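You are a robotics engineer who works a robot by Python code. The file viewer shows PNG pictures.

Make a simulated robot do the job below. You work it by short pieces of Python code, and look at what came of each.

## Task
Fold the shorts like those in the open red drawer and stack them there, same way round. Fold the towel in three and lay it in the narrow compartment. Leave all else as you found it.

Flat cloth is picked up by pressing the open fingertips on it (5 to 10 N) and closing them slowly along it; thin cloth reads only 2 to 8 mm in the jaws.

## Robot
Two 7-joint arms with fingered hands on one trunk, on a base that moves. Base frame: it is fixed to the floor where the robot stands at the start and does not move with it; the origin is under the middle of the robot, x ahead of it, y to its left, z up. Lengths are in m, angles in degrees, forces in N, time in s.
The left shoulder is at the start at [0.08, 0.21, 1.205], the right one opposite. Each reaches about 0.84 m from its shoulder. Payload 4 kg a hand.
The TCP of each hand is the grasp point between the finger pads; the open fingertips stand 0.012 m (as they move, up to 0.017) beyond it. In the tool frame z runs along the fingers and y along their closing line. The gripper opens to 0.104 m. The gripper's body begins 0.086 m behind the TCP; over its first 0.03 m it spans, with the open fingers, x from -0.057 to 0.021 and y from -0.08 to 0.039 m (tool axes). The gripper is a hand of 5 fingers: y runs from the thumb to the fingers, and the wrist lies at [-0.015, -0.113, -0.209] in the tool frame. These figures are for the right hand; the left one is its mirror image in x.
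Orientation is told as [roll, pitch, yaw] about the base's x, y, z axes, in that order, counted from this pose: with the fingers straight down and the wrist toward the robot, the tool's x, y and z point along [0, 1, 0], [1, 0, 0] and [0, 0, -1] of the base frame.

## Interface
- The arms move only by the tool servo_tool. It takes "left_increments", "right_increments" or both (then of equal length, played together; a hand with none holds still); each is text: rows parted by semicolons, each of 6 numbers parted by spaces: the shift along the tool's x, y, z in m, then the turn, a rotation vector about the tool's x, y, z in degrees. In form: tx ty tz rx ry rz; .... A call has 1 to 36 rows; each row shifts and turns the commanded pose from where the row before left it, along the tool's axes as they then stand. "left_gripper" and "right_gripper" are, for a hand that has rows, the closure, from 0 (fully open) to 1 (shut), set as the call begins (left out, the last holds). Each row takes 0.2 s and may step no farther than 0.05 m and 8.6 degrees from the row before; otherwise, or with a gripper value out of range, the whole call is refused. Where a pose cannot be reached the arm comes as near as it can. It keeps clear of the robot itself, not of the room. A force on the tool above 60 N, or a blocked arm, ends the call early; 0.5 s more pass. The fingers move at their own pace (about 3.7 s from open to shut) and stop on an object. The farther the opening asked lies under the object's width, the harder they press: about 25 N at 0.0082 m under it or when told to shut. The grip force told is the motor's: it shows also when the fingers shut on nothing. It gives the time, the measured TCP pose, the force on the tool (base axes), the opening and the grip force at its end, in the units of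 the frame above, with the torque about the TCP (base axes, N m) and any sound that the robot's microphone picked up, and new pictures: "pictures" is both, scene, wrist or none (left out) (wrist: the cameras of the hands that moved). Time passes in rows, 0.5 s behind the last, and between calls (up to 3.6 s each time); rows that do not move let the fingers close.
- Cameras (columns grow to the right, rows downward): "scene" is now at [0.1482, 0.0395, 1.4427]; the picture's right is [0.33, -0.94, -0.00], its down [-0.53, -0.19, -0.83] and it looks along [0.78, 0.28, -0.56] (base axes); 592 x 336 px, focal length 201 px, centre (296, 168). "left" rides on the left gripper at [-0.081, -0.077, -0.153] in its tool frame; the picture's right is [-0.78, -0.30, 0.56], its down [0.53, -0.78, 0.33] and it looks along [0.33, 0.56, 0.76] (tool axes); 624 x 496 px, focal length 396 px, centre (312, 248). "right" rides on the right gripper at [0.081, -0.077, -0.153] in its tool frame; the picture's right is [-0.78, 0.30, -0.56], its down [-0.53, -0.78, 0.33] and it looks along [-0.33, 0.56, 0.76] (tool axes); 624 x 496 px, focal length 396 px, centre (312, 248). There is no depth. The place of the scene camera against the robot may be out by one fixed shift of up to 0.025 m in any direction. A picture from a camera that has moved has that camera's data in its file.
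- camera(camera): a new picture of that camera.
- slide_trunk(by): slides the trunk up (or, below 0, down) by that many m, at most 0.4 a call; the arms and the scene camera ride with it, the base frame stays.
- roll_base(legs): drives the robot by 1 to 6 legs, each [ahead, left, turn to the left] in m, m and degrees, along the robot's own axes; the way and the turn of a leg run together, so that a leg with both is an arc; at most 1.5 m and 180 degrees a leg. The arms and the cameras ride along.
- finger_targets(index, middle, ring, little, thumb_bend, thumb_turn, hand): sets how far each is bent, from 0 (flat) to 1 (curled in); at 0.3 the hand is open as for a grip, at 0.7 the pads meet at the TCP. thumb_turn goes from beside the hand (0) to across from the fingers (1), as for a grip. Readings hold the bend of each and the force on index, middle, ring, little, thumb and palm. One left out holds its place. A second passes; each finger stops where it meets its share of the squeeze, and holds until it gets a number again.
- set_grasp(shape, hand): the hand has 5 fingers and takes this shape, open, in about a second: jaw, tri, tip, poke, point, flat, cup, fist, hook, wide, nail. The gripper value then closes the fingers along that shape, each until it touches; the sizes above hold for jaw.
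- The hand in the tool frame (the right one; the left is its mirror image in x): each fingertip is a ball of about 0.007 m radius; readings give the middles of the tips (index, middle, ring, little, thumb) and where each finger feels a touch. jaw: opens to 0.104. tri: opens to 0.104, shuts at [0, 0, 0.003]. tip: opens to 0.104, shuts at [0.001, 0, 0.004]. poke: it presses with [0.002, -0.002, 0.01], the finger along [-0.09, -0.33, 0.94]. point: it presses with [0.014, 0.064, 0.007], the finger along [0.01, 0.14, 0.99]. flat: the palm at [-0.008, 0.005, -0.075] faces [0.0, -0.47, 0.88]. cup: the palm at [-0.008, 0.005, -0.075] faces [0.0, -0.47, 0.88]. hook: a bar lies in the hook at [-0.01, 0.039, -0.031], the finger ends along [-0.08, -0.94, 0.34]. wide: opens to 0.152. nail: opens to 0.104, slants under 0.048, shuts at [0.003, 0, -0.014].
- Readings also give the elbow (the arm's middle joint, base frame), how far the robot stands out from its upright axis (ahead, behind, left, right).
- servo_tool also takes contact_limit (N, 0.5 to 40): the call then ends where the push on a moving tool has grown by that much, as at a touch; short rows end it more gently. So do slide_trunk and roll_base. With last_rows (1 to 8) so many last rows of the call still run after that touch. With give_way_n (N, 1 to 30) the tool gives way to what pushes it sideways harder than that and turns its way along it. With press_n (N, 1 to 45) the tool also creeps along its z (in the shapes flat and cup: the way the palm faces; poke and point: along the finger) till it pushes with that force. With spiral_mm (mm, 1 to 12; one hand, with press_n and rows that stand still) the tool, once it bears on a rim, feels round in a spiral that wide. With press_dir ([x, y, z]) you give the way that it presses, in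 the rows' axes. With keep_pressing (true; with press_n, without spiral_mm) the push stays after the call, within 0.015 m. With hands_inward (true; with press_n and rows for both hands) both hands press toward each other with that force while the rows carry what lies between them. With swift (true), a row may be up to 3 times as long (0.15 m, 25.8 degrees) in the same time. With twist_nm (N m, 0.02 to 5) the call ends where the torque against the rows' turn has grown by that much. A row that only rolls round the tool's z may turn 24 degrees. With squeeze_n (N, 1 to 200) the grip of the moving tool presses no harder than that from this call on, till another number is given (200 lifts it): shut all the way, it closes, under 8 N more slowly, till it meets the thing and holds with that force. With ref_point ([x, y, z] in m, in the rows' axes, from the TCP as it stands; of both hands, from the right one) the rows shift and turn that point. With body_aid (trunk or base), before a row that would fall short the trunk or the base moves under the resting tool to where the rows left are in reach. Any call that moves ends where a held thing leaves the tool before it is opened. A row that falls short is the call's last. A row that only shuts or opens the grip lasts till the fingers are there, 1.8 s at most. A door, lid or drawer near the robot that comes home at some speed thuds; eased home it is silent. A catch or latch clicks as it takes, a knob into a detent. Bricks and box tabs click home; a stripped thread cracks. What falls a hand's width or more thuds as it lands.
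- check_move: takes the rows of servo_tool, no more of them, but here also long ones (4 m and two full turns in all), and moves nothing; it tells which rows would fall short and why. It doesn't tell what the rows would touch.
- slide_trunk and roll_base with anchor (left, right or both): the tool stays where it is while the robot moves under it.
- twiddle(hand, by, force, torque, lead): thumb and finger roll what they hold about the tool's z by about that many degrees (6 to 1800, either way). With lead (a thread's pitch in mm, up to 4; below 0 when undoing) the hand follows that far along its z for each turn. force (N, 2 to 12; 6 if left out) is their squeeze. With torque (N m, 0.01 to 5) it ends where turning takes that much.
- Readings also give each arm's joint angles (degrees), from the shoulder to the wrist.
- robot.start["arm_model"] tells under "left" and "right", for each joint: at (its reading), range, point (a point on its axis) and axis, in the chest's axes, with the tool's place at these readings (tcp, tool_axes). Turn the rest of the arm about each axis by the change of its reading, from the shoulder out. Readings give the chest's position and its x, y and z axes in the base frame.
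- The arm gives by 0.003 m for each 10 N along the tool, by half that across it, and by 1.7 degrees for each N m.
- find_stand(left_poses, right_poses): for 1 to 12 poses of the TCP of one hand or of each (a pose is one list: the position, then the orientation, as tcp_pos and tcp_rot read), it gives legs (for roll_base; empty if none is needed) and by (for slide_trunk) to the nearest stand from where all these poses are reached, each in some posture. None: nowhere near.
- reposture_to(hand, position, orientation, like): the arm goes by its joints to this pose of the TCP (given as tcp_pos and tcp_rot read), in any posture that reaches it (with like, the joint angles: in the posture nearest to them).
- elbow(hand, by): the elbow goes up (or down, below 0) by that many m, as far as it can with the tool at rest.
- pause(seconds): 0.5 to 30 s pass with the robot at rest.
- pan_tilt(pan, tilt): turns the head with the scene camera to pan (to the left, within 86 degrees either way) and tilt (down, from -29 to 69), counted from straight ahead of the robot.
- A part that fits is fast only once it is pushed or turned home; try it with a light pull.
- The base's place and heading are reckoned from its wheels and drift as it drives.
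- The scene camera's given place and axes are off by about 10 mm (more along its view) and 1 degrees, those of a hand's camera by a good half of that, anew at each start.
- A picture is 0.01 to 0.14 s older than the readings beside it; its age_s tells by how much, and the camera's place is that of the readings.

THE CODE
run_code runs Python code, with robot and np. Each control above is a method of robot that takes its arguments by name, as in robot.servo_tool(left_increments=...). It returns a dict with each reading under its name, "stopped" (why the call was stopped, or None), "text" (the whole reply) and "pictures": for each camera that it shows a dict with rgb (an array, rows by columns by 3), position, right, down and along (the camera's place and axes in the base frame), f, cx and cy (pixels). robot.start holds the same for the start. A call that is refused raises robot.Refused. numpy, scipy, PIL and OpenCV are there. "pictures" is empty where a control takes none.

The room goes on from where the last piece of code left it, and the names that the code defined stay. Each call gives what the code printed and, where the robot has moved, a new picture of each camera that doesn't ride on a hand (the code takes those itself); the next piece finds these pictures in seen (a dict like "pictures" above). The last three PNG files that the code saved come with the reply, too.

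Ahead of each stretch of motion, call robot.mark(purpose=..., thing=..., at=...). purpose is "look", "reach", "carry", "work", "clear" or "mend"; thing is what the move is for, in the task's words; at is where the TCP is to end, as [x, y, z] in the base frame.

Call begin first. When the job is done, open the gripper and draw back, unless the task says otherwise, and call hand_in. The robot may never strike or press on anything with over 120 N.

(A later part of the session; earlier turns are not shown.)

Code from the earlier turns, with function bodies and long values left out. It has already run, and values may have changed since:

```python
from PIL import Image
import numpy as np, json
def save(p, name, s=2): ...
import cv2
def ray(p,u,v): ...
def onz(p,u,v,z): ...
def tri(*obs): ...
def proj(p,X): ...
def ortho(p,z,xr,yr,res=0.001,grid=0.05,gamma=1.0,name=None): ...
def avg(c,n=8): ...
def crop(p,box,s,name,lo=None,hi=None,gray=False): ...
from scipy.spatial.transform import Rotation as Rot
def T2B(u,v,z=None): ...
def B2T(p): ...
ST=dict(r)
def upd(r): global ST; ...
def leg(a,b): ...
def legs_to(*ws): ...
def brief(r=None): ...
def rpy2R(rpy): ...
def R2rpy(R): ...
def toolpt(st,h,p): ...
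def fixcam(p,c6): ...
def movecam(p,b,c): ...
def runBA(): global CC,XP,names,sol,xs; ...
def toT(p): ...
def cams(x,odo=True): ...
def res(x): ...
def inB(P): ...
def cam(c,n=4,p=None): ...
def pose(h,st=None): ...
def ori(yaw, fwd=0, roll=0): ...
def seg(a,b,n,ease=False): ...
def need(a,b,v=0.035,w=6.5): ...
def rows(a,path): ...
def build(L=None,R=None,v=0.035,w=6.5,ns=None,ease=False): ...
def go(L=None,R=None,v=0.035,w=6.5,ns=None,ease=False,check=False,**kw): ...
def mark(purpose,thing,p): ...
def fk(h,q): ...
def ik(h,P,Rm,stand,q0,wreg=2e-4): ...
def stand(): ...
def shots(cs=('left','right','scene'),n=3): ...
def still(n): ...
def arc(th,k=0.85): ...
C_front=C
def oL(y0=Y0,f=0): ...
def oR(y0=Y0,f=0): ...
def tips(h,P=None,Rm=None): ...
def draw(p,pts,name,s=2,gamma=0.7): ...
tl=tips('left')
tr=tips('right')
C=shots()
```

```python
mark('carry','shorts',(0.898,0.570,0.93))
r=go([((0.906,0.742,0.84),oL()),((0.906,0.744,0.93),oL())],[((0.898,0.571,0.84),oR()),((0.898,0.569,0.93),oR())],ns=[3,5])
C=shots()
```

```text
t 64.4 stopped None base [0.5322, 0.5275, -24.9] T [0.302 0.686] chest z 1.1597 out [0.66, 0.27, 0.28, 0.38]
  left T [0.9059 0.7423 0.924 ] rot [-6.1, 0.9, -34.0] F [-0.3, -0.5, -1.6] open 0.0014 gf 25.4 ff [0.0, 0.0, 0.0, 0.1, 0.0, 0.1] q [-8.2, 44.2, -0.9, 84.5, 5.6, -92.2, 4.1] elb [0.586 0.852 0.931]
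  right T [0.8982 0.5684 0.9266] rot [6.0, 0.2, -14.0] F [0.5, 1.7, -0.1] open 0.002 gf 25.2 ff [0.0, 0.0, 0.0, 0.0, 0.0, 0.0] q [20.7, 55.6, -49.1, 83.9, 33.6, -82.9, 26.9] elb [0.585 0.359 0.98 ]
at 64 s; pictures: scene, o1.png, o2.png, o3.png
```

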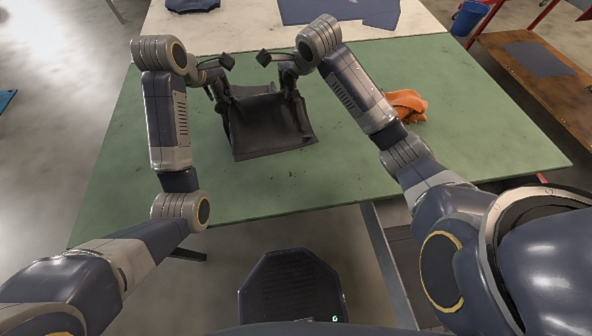

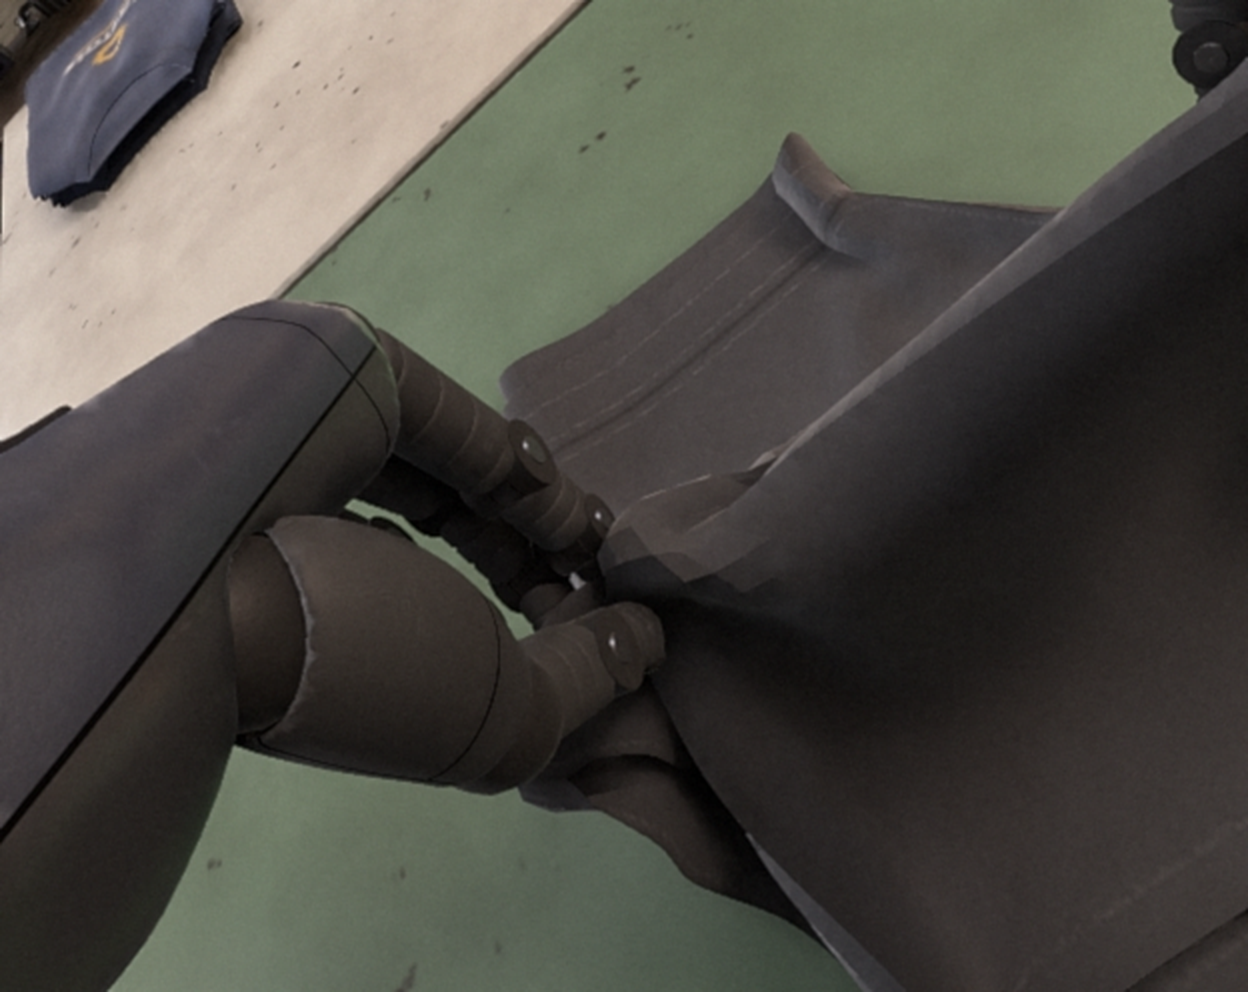

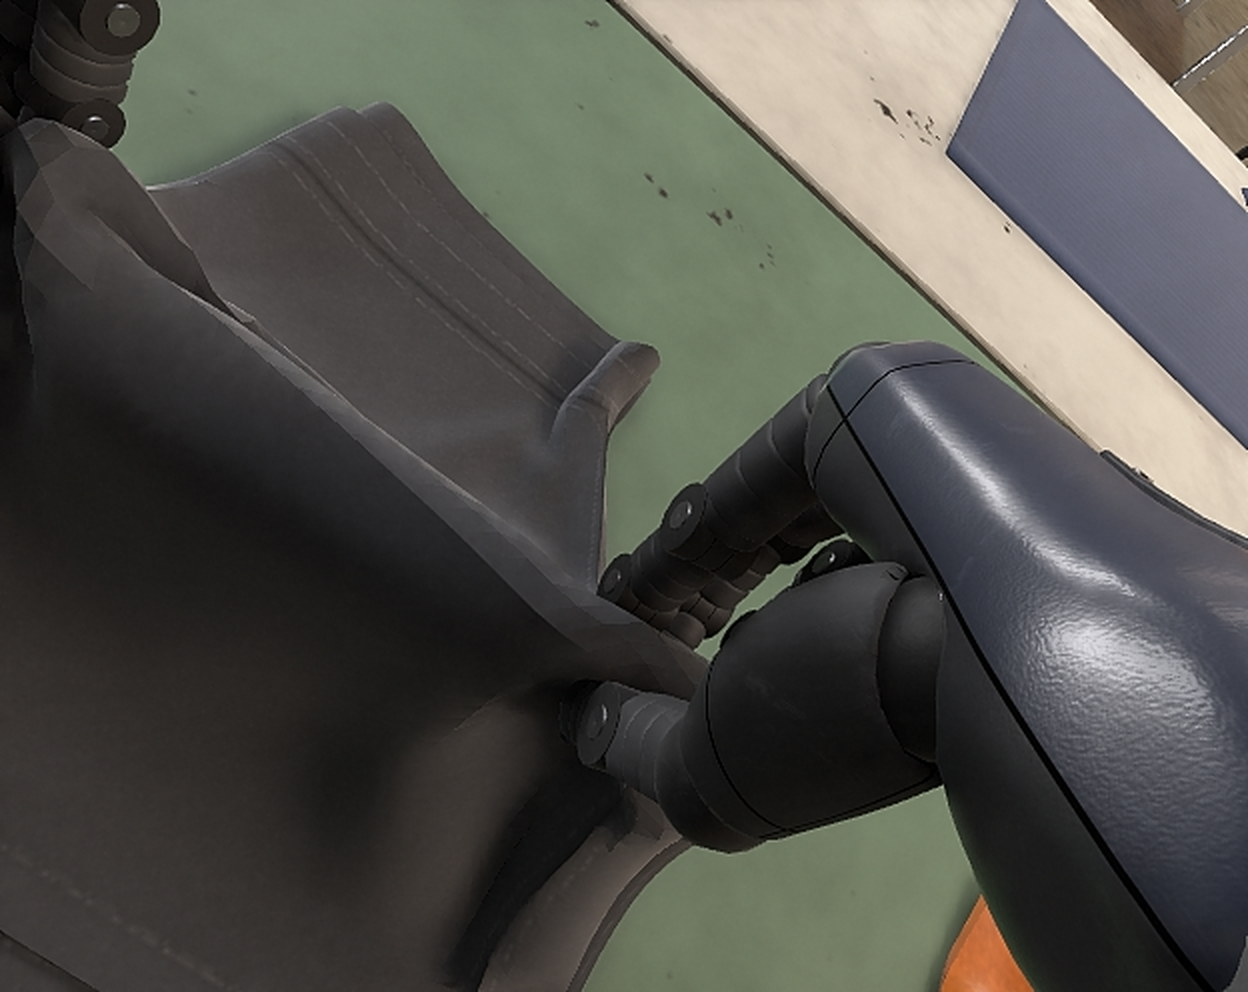

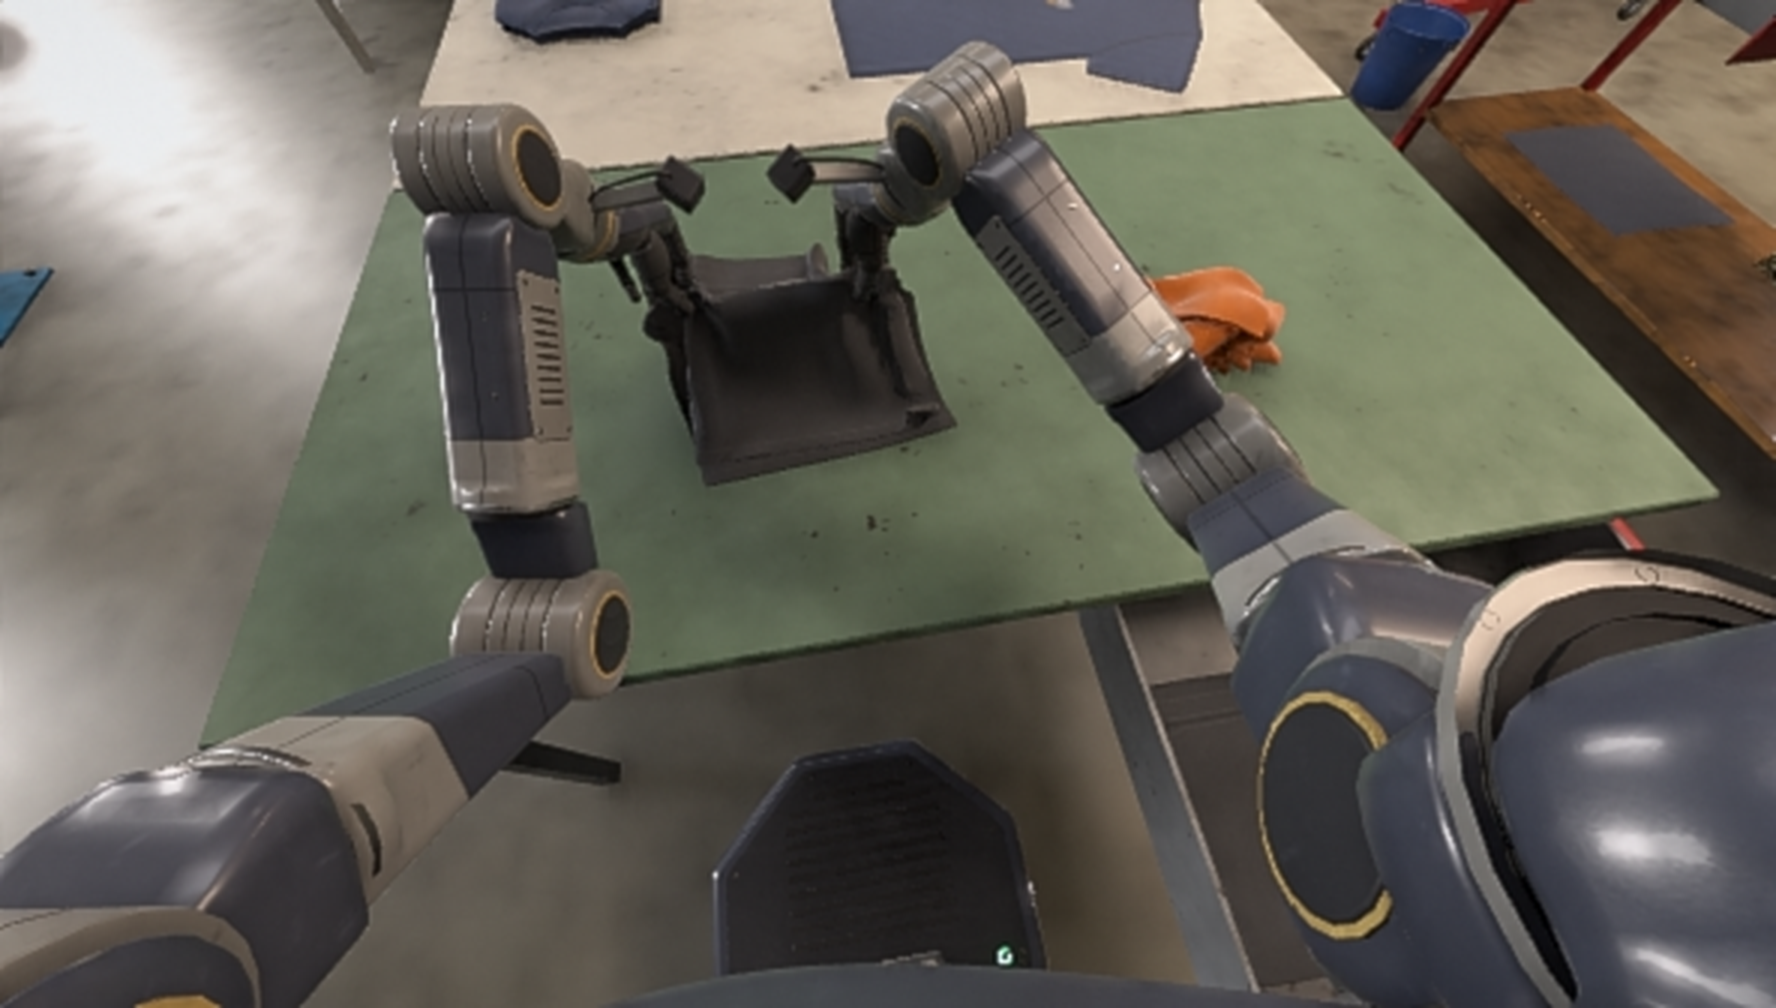

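```python
mark('carry','shorts',(0.898,0.570,1.09))
r=upd(robot.slide_trunk(by=0.165)); brief()
C=shots()
```

```text
t 67.0 stopped None base [0.5322, 0.5275, -24.9] T [0.302 0.686] chest z 1.324 out [0.66, 0.27, 0.28, 0.38]
  left T [0.9063 0.7429 1.0873] rot [-6.1, 1.0, -34.0] F [-1.0, -1.2, -2.5] open 0.0014 gf 24.6 ff [0.0, 0.1, 0.0, 0.1, 0.0, 0.0] q [-8.3, 44.0, -0.7, 84.6, 5.5, -92.3, 3.9] elb [0.586 0.852 1.095]
  right T [0.8986 0.5686 1.0902] rot [6.0, 0.3, -14.0] F [1.1, 2.6, -2.2] open 0.002 gf 24.5 ff [0.1, 0.0, 0.0, 0.1, 0.0, 0.1] q [20.8, 55.7, -49.3, 84.0, 33.6, -82.9, 27.1] elb [0.585 0.359 1.144]
at 67 s; pictures: scene, o1.png, o2.png, o3.png
```

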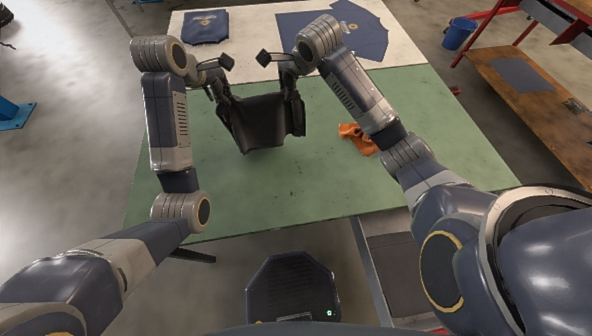

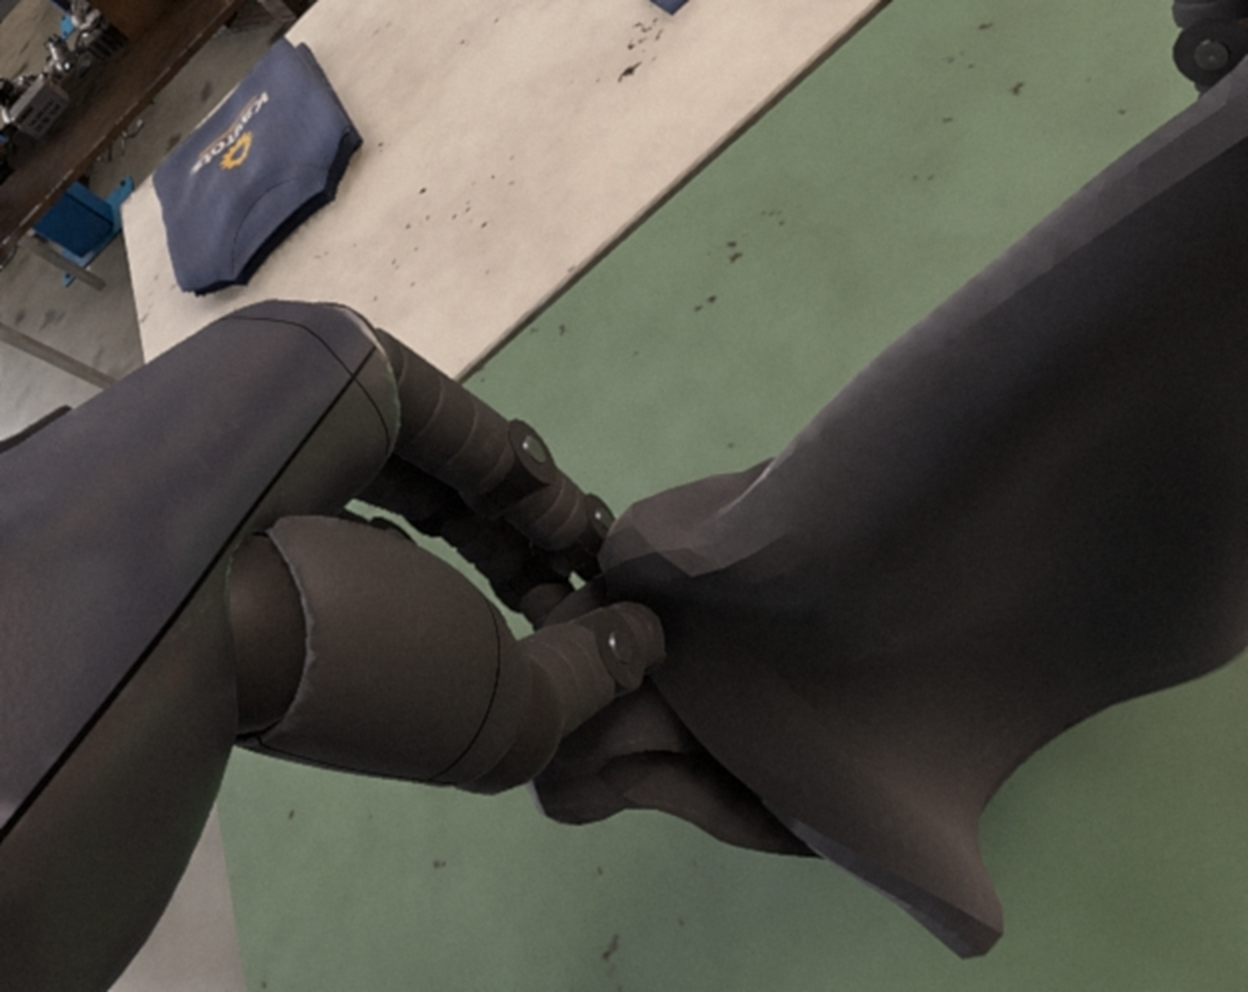

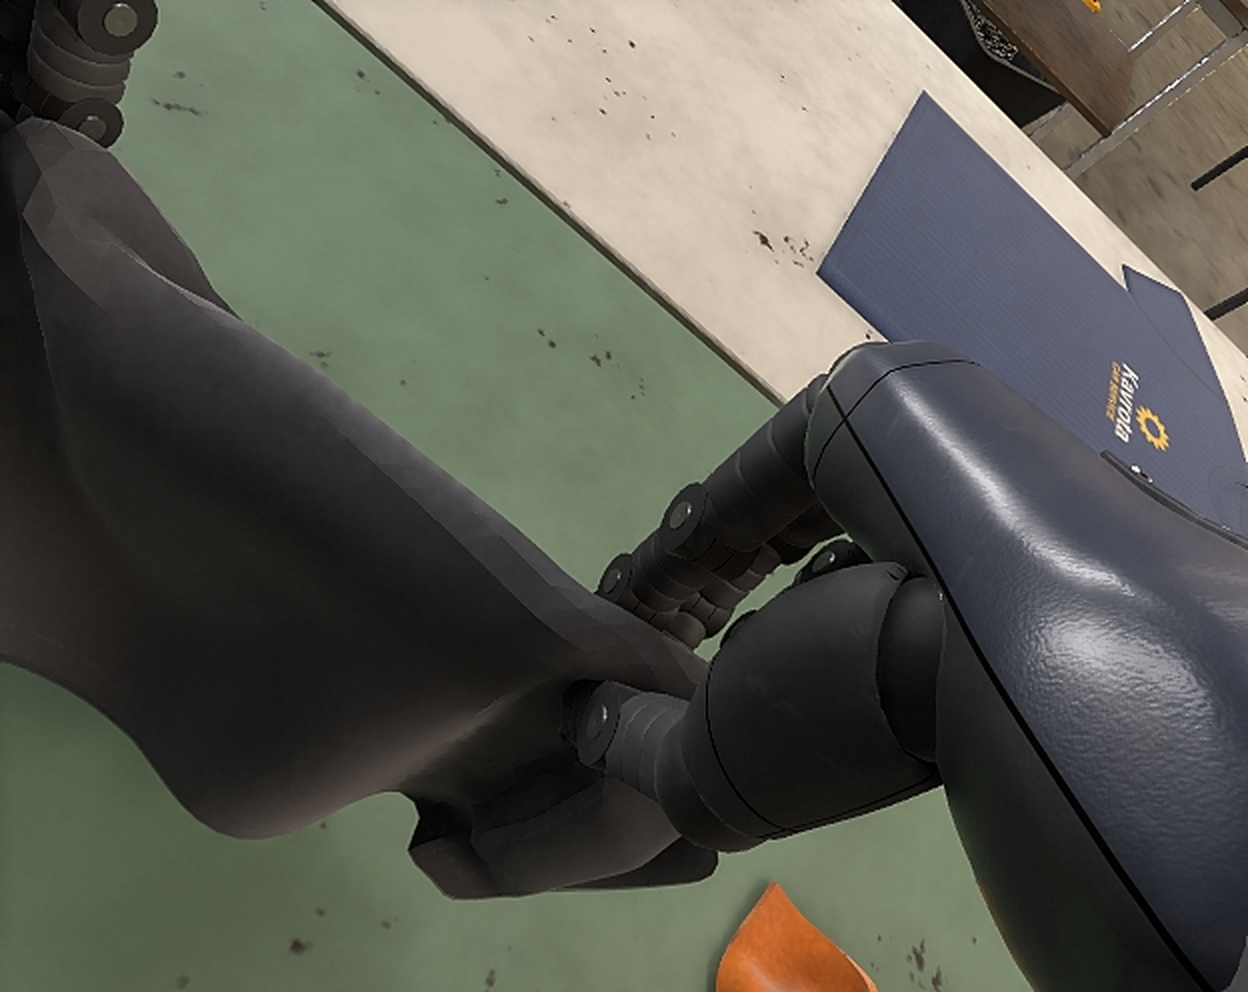

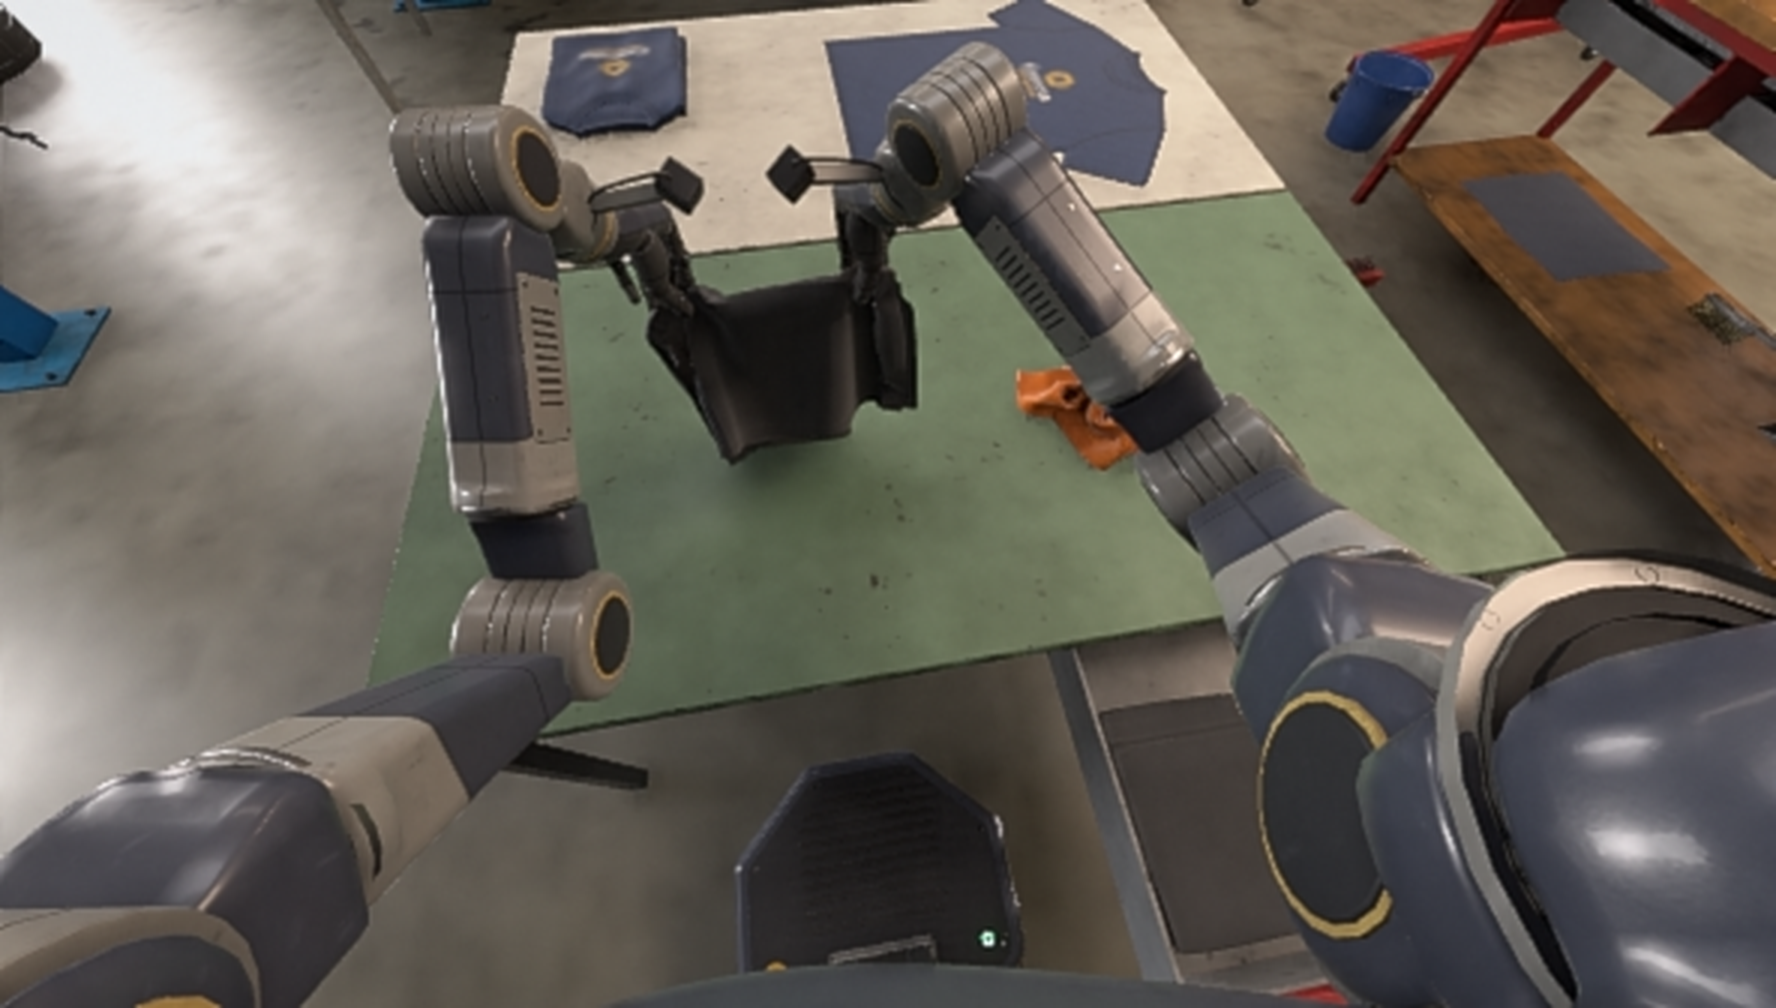

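```python
a=onz(C['scene'],1101/3,711/3,0.665); b=onz(C['scene'],1176/3,950/3,0.672); print(a,b,onz(C['scene'],1075/3,650/3,0.755))
vm=(a[1]+b[1])/2-0.042-0.087
lg=legs_to((-0.04,0.60,-3),(-0.165,vm+0.015,-2.8)); print(lg,vm)
mark('carry','shorts',(0.43,vm-0.087,1.09))
r=upd(robot.roll_base(legs=lg)); brief()
C=shots()
```

```text
[0.49421675 0.32738147 0.665     ] [0.22908179 0.34572354 0.672     ] [0.56369707 0.3648315  0.755     ]
[[-0.3365, -0.1048, 0.4], [-0.1057, -0.3833, 0.2]] 0.20755250339960055
t 72.1 stopped None base [-0.0824, 0.2729, -25.2] T [-0.177  0.224] chest z 1.3241 out [0.66, 0.27, 0.28, 0.38]
  left T [0.4299 0.2704 1.0888] rot [-6.1, 0.9, -34.6] F [-1.2, -1.0, -2.0] open 0.0014 gf 25.3 ff [0.0, 0.0, 0.0, 0.0, 0.0, 0.1] q [-8.3, 44.1, -0.7, 84.7, 5.5, -92.4, 3.9] elb [0.112 0.384 1.095]
  right T [0.4206 0.0962 1.0908] rot [6.1, 0.2, -14.6] F [0.6, 2.2, -1.5] open 0.002 gf 25.2 ff [0.0, 0.0, 0.0, 0.0, 0.1, 0.0] q [20.9, 55.7, -49.3, 84.0, 33.6, -82.9, 27.1] elb [ 0.105 -0.109  1.144]
at 72 s; pictures: scene, o1.png, o2.png, o3.png
```

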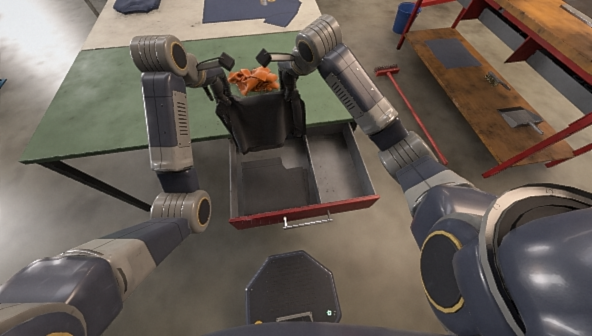

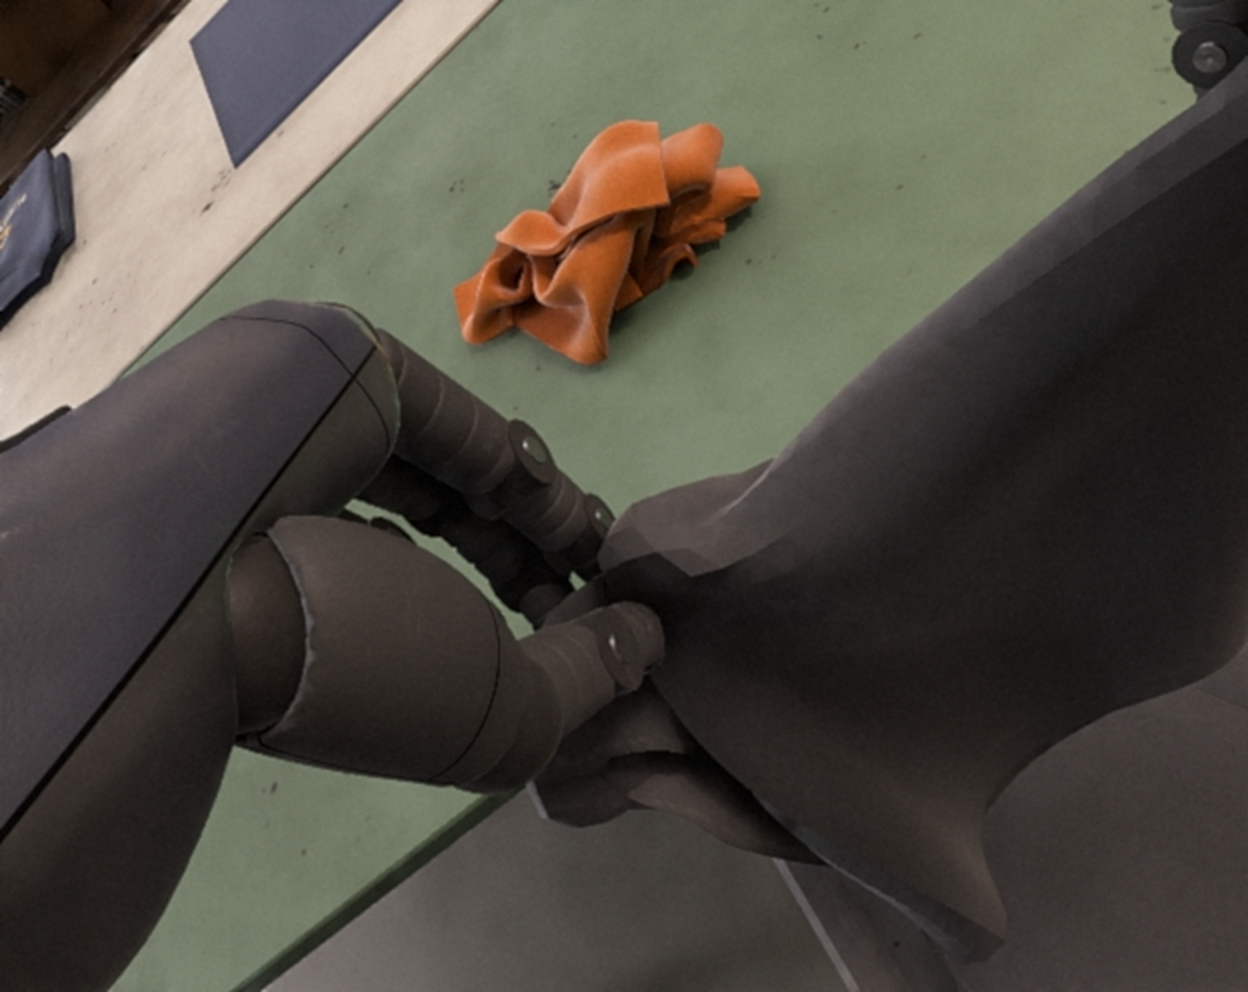

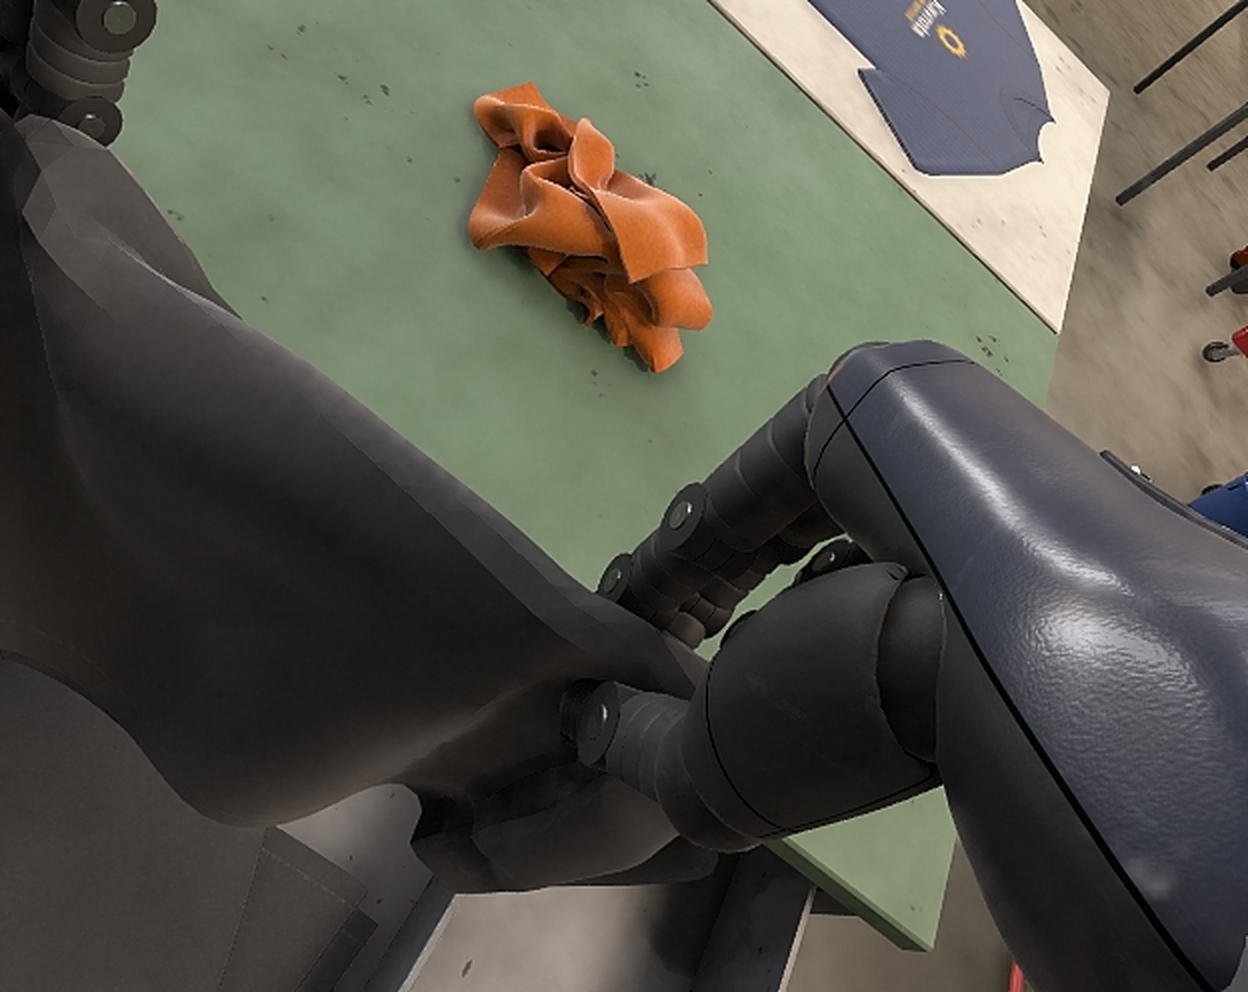

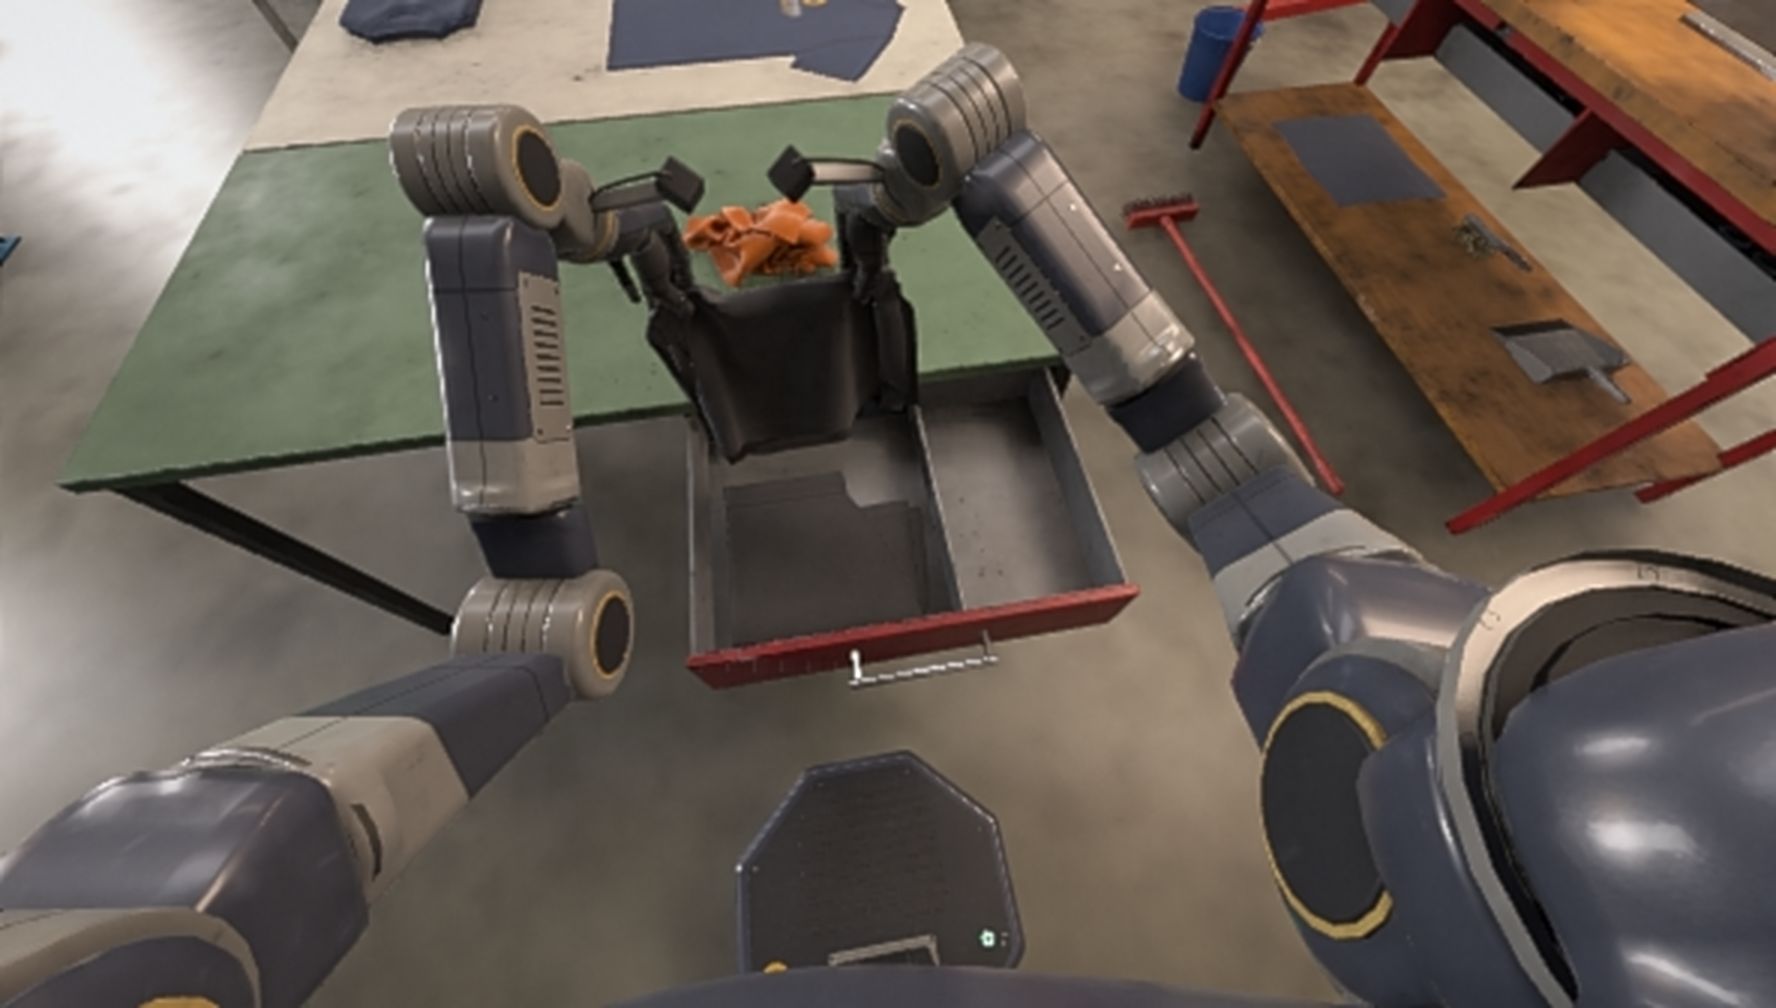

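```python
C_dr=C; ST_dr=dict(ST)
S=C['scene']
for n,(a,b,z) in dict(sWL=(724,486,.663),sWR=(842,472,.662),redL=(689,657,.76),redR=(1138,586,.76),divF=(962,608,.755),divB=(918,408,.755),wallB=(691,420,.755),hanL=(851,683,.71),hanR=(997,658,.71),tNL=(60,483,.797),hemR=(920,508,.652)).items(): print(n,onz(S,a/3,b/3,z).round(3))
print('R cam hem corner',onz(C['right'],377/2,924/2,0.65),onz(C['right'],366/2,890/2,0.656),'divider top',onz(C['right'],455/2,895/2,0.75),onz(C['right'],400/2,985/2,0.75),'table corner',onz(C['right'],934/2,948/2,0.797),'right wall',onz(C['right'],810/2,890/2,0.75))
print('L cam wall',onz(C['left'],780/2,862/2,0.75),onz(C['left'],852/2,985/2,0.75),'edge',onz(C['left'],235/2,990/2,0.797),onz(C['left'],505/2,795/2,0.797))
print('hem left hanging',tri((C['left'],975/2,955/2),(S,733/3,461/3)))
print('hem right hanging',tri((C['right'],450/2,890/2),(S,889/3,408/3)),tri((C['right'],712/2,875/2),(S,916/3,405/3)))
print('left lobe',tri((C['left'],560/2,815/2),(S,651/3,335/3)))
ortho(S,0.755,(0.1,0.7),(-0.3,0.45),res=0.0006,grid=0.05,gamma=0.7,name='o1.png');
```

```text
sWL [0.483 0.323 0.663]
sWR [0.467 0.13  0.662]
redL [0.185 0.375 0.76 ]
redR [ 0.145 -0.214  0.76 ]
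divF [0.17  0.022 0.755]
divB [ 0.499 -0.003  0.755]
wallB [0.555 0.345 0.755]
hanL [0.118 0.184 0.71 ]
hanR [ 0.106 -0.013  0.71 ]
tNL [0.608 1.184 0.797]
hemR [0.378 0.019 0.652]
R cam hem corner [0.37765175 0.01789681 0.65      ] [0.39068991 0.03703412 0.656     ] divider top [0.40306117 0.00825049 0.75      ] [0.35218689 0.01244539 0.75      ] table corner [ 0.52094919 -0.30282761  0.797     ] right wall [ 0.52343259 -0.22784303  0.75      ]
L cam wall [0.42931335 0.35869301 0.75      ] [0.36042599 0.36322546 0.75      ] edge [0.57876127 0.72737496 0.797     ] [0.55455245 0.47408355 0.797     ]
hem left hanging (array([0.3395, 0.267 , 0.9411]), [0.0041, 0.0041])
hem right hanging (array([0.3794, 0.0684, 0.933 ]), [0.0047, 0.0047]) (array([0.4025, 0.0121, 0.9494]), [0.042, 0.042])
left lobe (array([0.4059, 0.3045, 1.0807]), [0.0007, 0.0007])
at 72 s; pictures: o1.png
```

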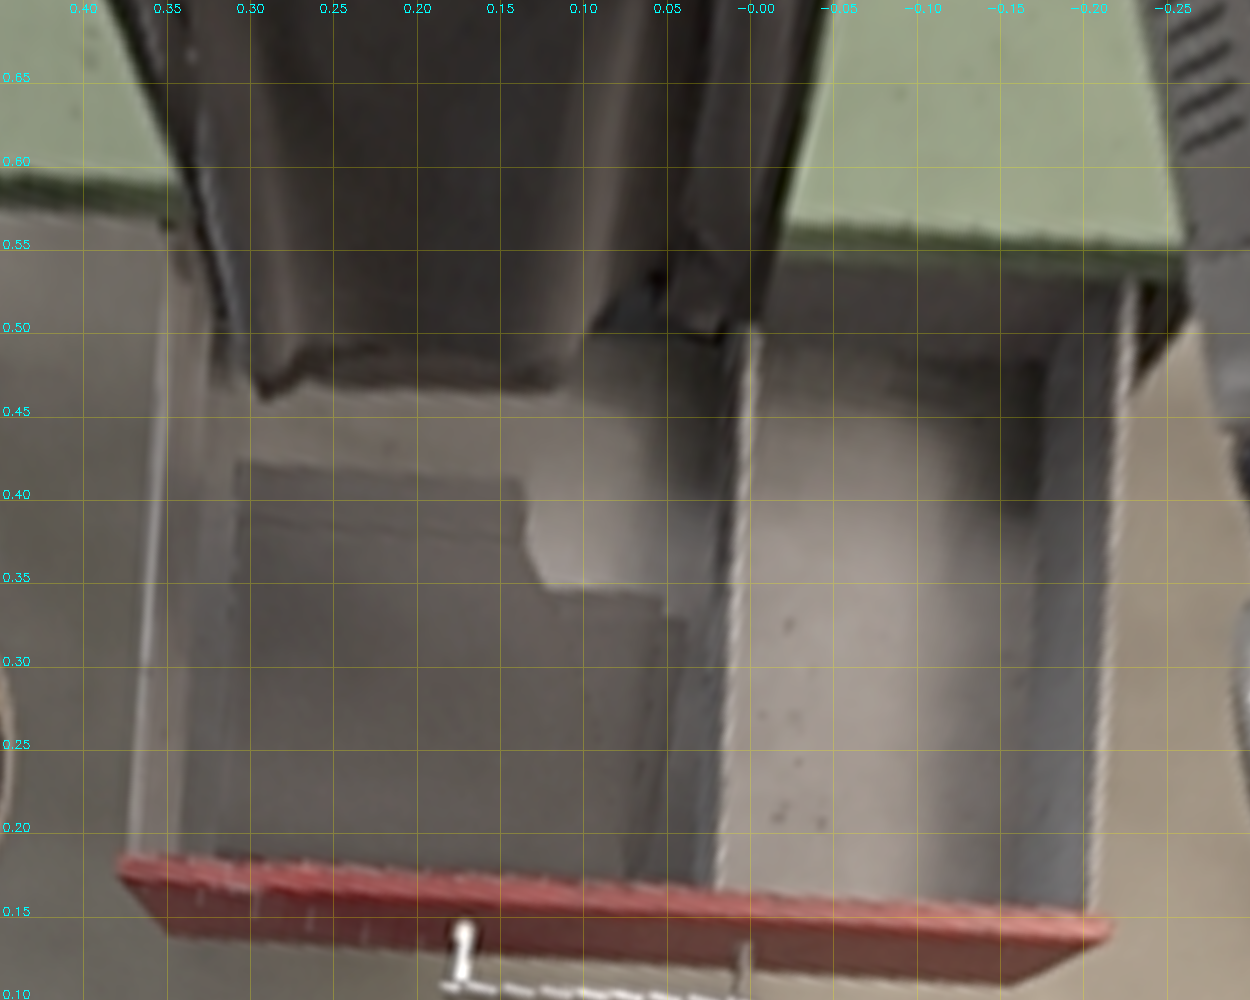

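```python
YD=-3.7
def tilt(Rm,f,y=None):
    y=YD if y is None else y
    ax=np.array([-np.sin(np.radians(y)),np.cos(np.radians(y)),0]); return Rot.from_rotvec(-np.radians(f)*ax).as_matrix()@Rm
du=np.array([np.cos(np.radians(YD)),np.sin(np.radians(YD)),0]); dv=np.array([-du[1],du[0],0])
O=np.array([0.219,0.335,0.])   # sample's near-left corner
def DP(a,b,z): return O+a*du+b*dv+np.array([0,0,z])
def pair(a,z,f,b=-0.042): return (DP(a,b,z),tilt(oL(YD),f)),(DP(a,b-0.175,z),tilt(oR(YD),f))
l,rr=pair(0.215,1.085,40); print(l[0],rr[0])
r=go([l],[rr],ns=[9],ease=True,check=True)
if 'every row is in reach' in r['text']:
    mark('carry','shorts',rr[0])
    r=go([l],[rr],ns=[9],ease=True)
    C=shots()
```

```text
[0.4308415 0.2792131 1.085    ] [0.41954835 0.10457786 1.085     ]
every row is in reach
left fingertips at the last pose, as now bent (base frame): [[0.51, 0.091, 1.088], [0.516, 0.108, 1.086], [0.522, 0.125, 1.085], [0.525, 0.14, 1.097], [0.498, 0.101, 1.081]]
right fingertips at the last pose, as now bent (base frame): [[0.436, -0.051, 1.083], [0.432, -0.068, 1.084], [0.424, -0.083, 1.085], [0.443, -0.102, 1.121], [0.419, -0.053, 1.072]]
t 76.2 stopped None base [-0.0824, 0.2729, -25.2] T [-0.177  0.224] chest z 1.3247 out [0.64, 0.27, 0.28, 0.36]
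  left T [0.4307 0.2805 1.0847] rot [2.0, -39.1, -37.9] F [-0.4, -1.2, -2.3] open 0.001 gf 25.2 ff [0.1, 0.1, 0.1, 0.1, 0.1, 0.0] q [-7.5, 12.6, -3.1, 103.4, 0.7, -39.8, -1.6] elb [-0.033  0.417  1.028]
  right T [0.4197 0.1067 1.0846] rot [-2.4, -39.0, -12.0] F [1.4, 1.7, -0.3] open 0.0014 gf 25.5 ff [0.1, 0.0, 0.0, 0.1, 0.0, 0.0] q [34.8, 24.2, -62.3, 102.0, -11.1, -42.4, 30.5] elb [-0.029 -0.08   1.047]
at 76 s; pictures: scene, o1.png, o2.png, o3.png
```

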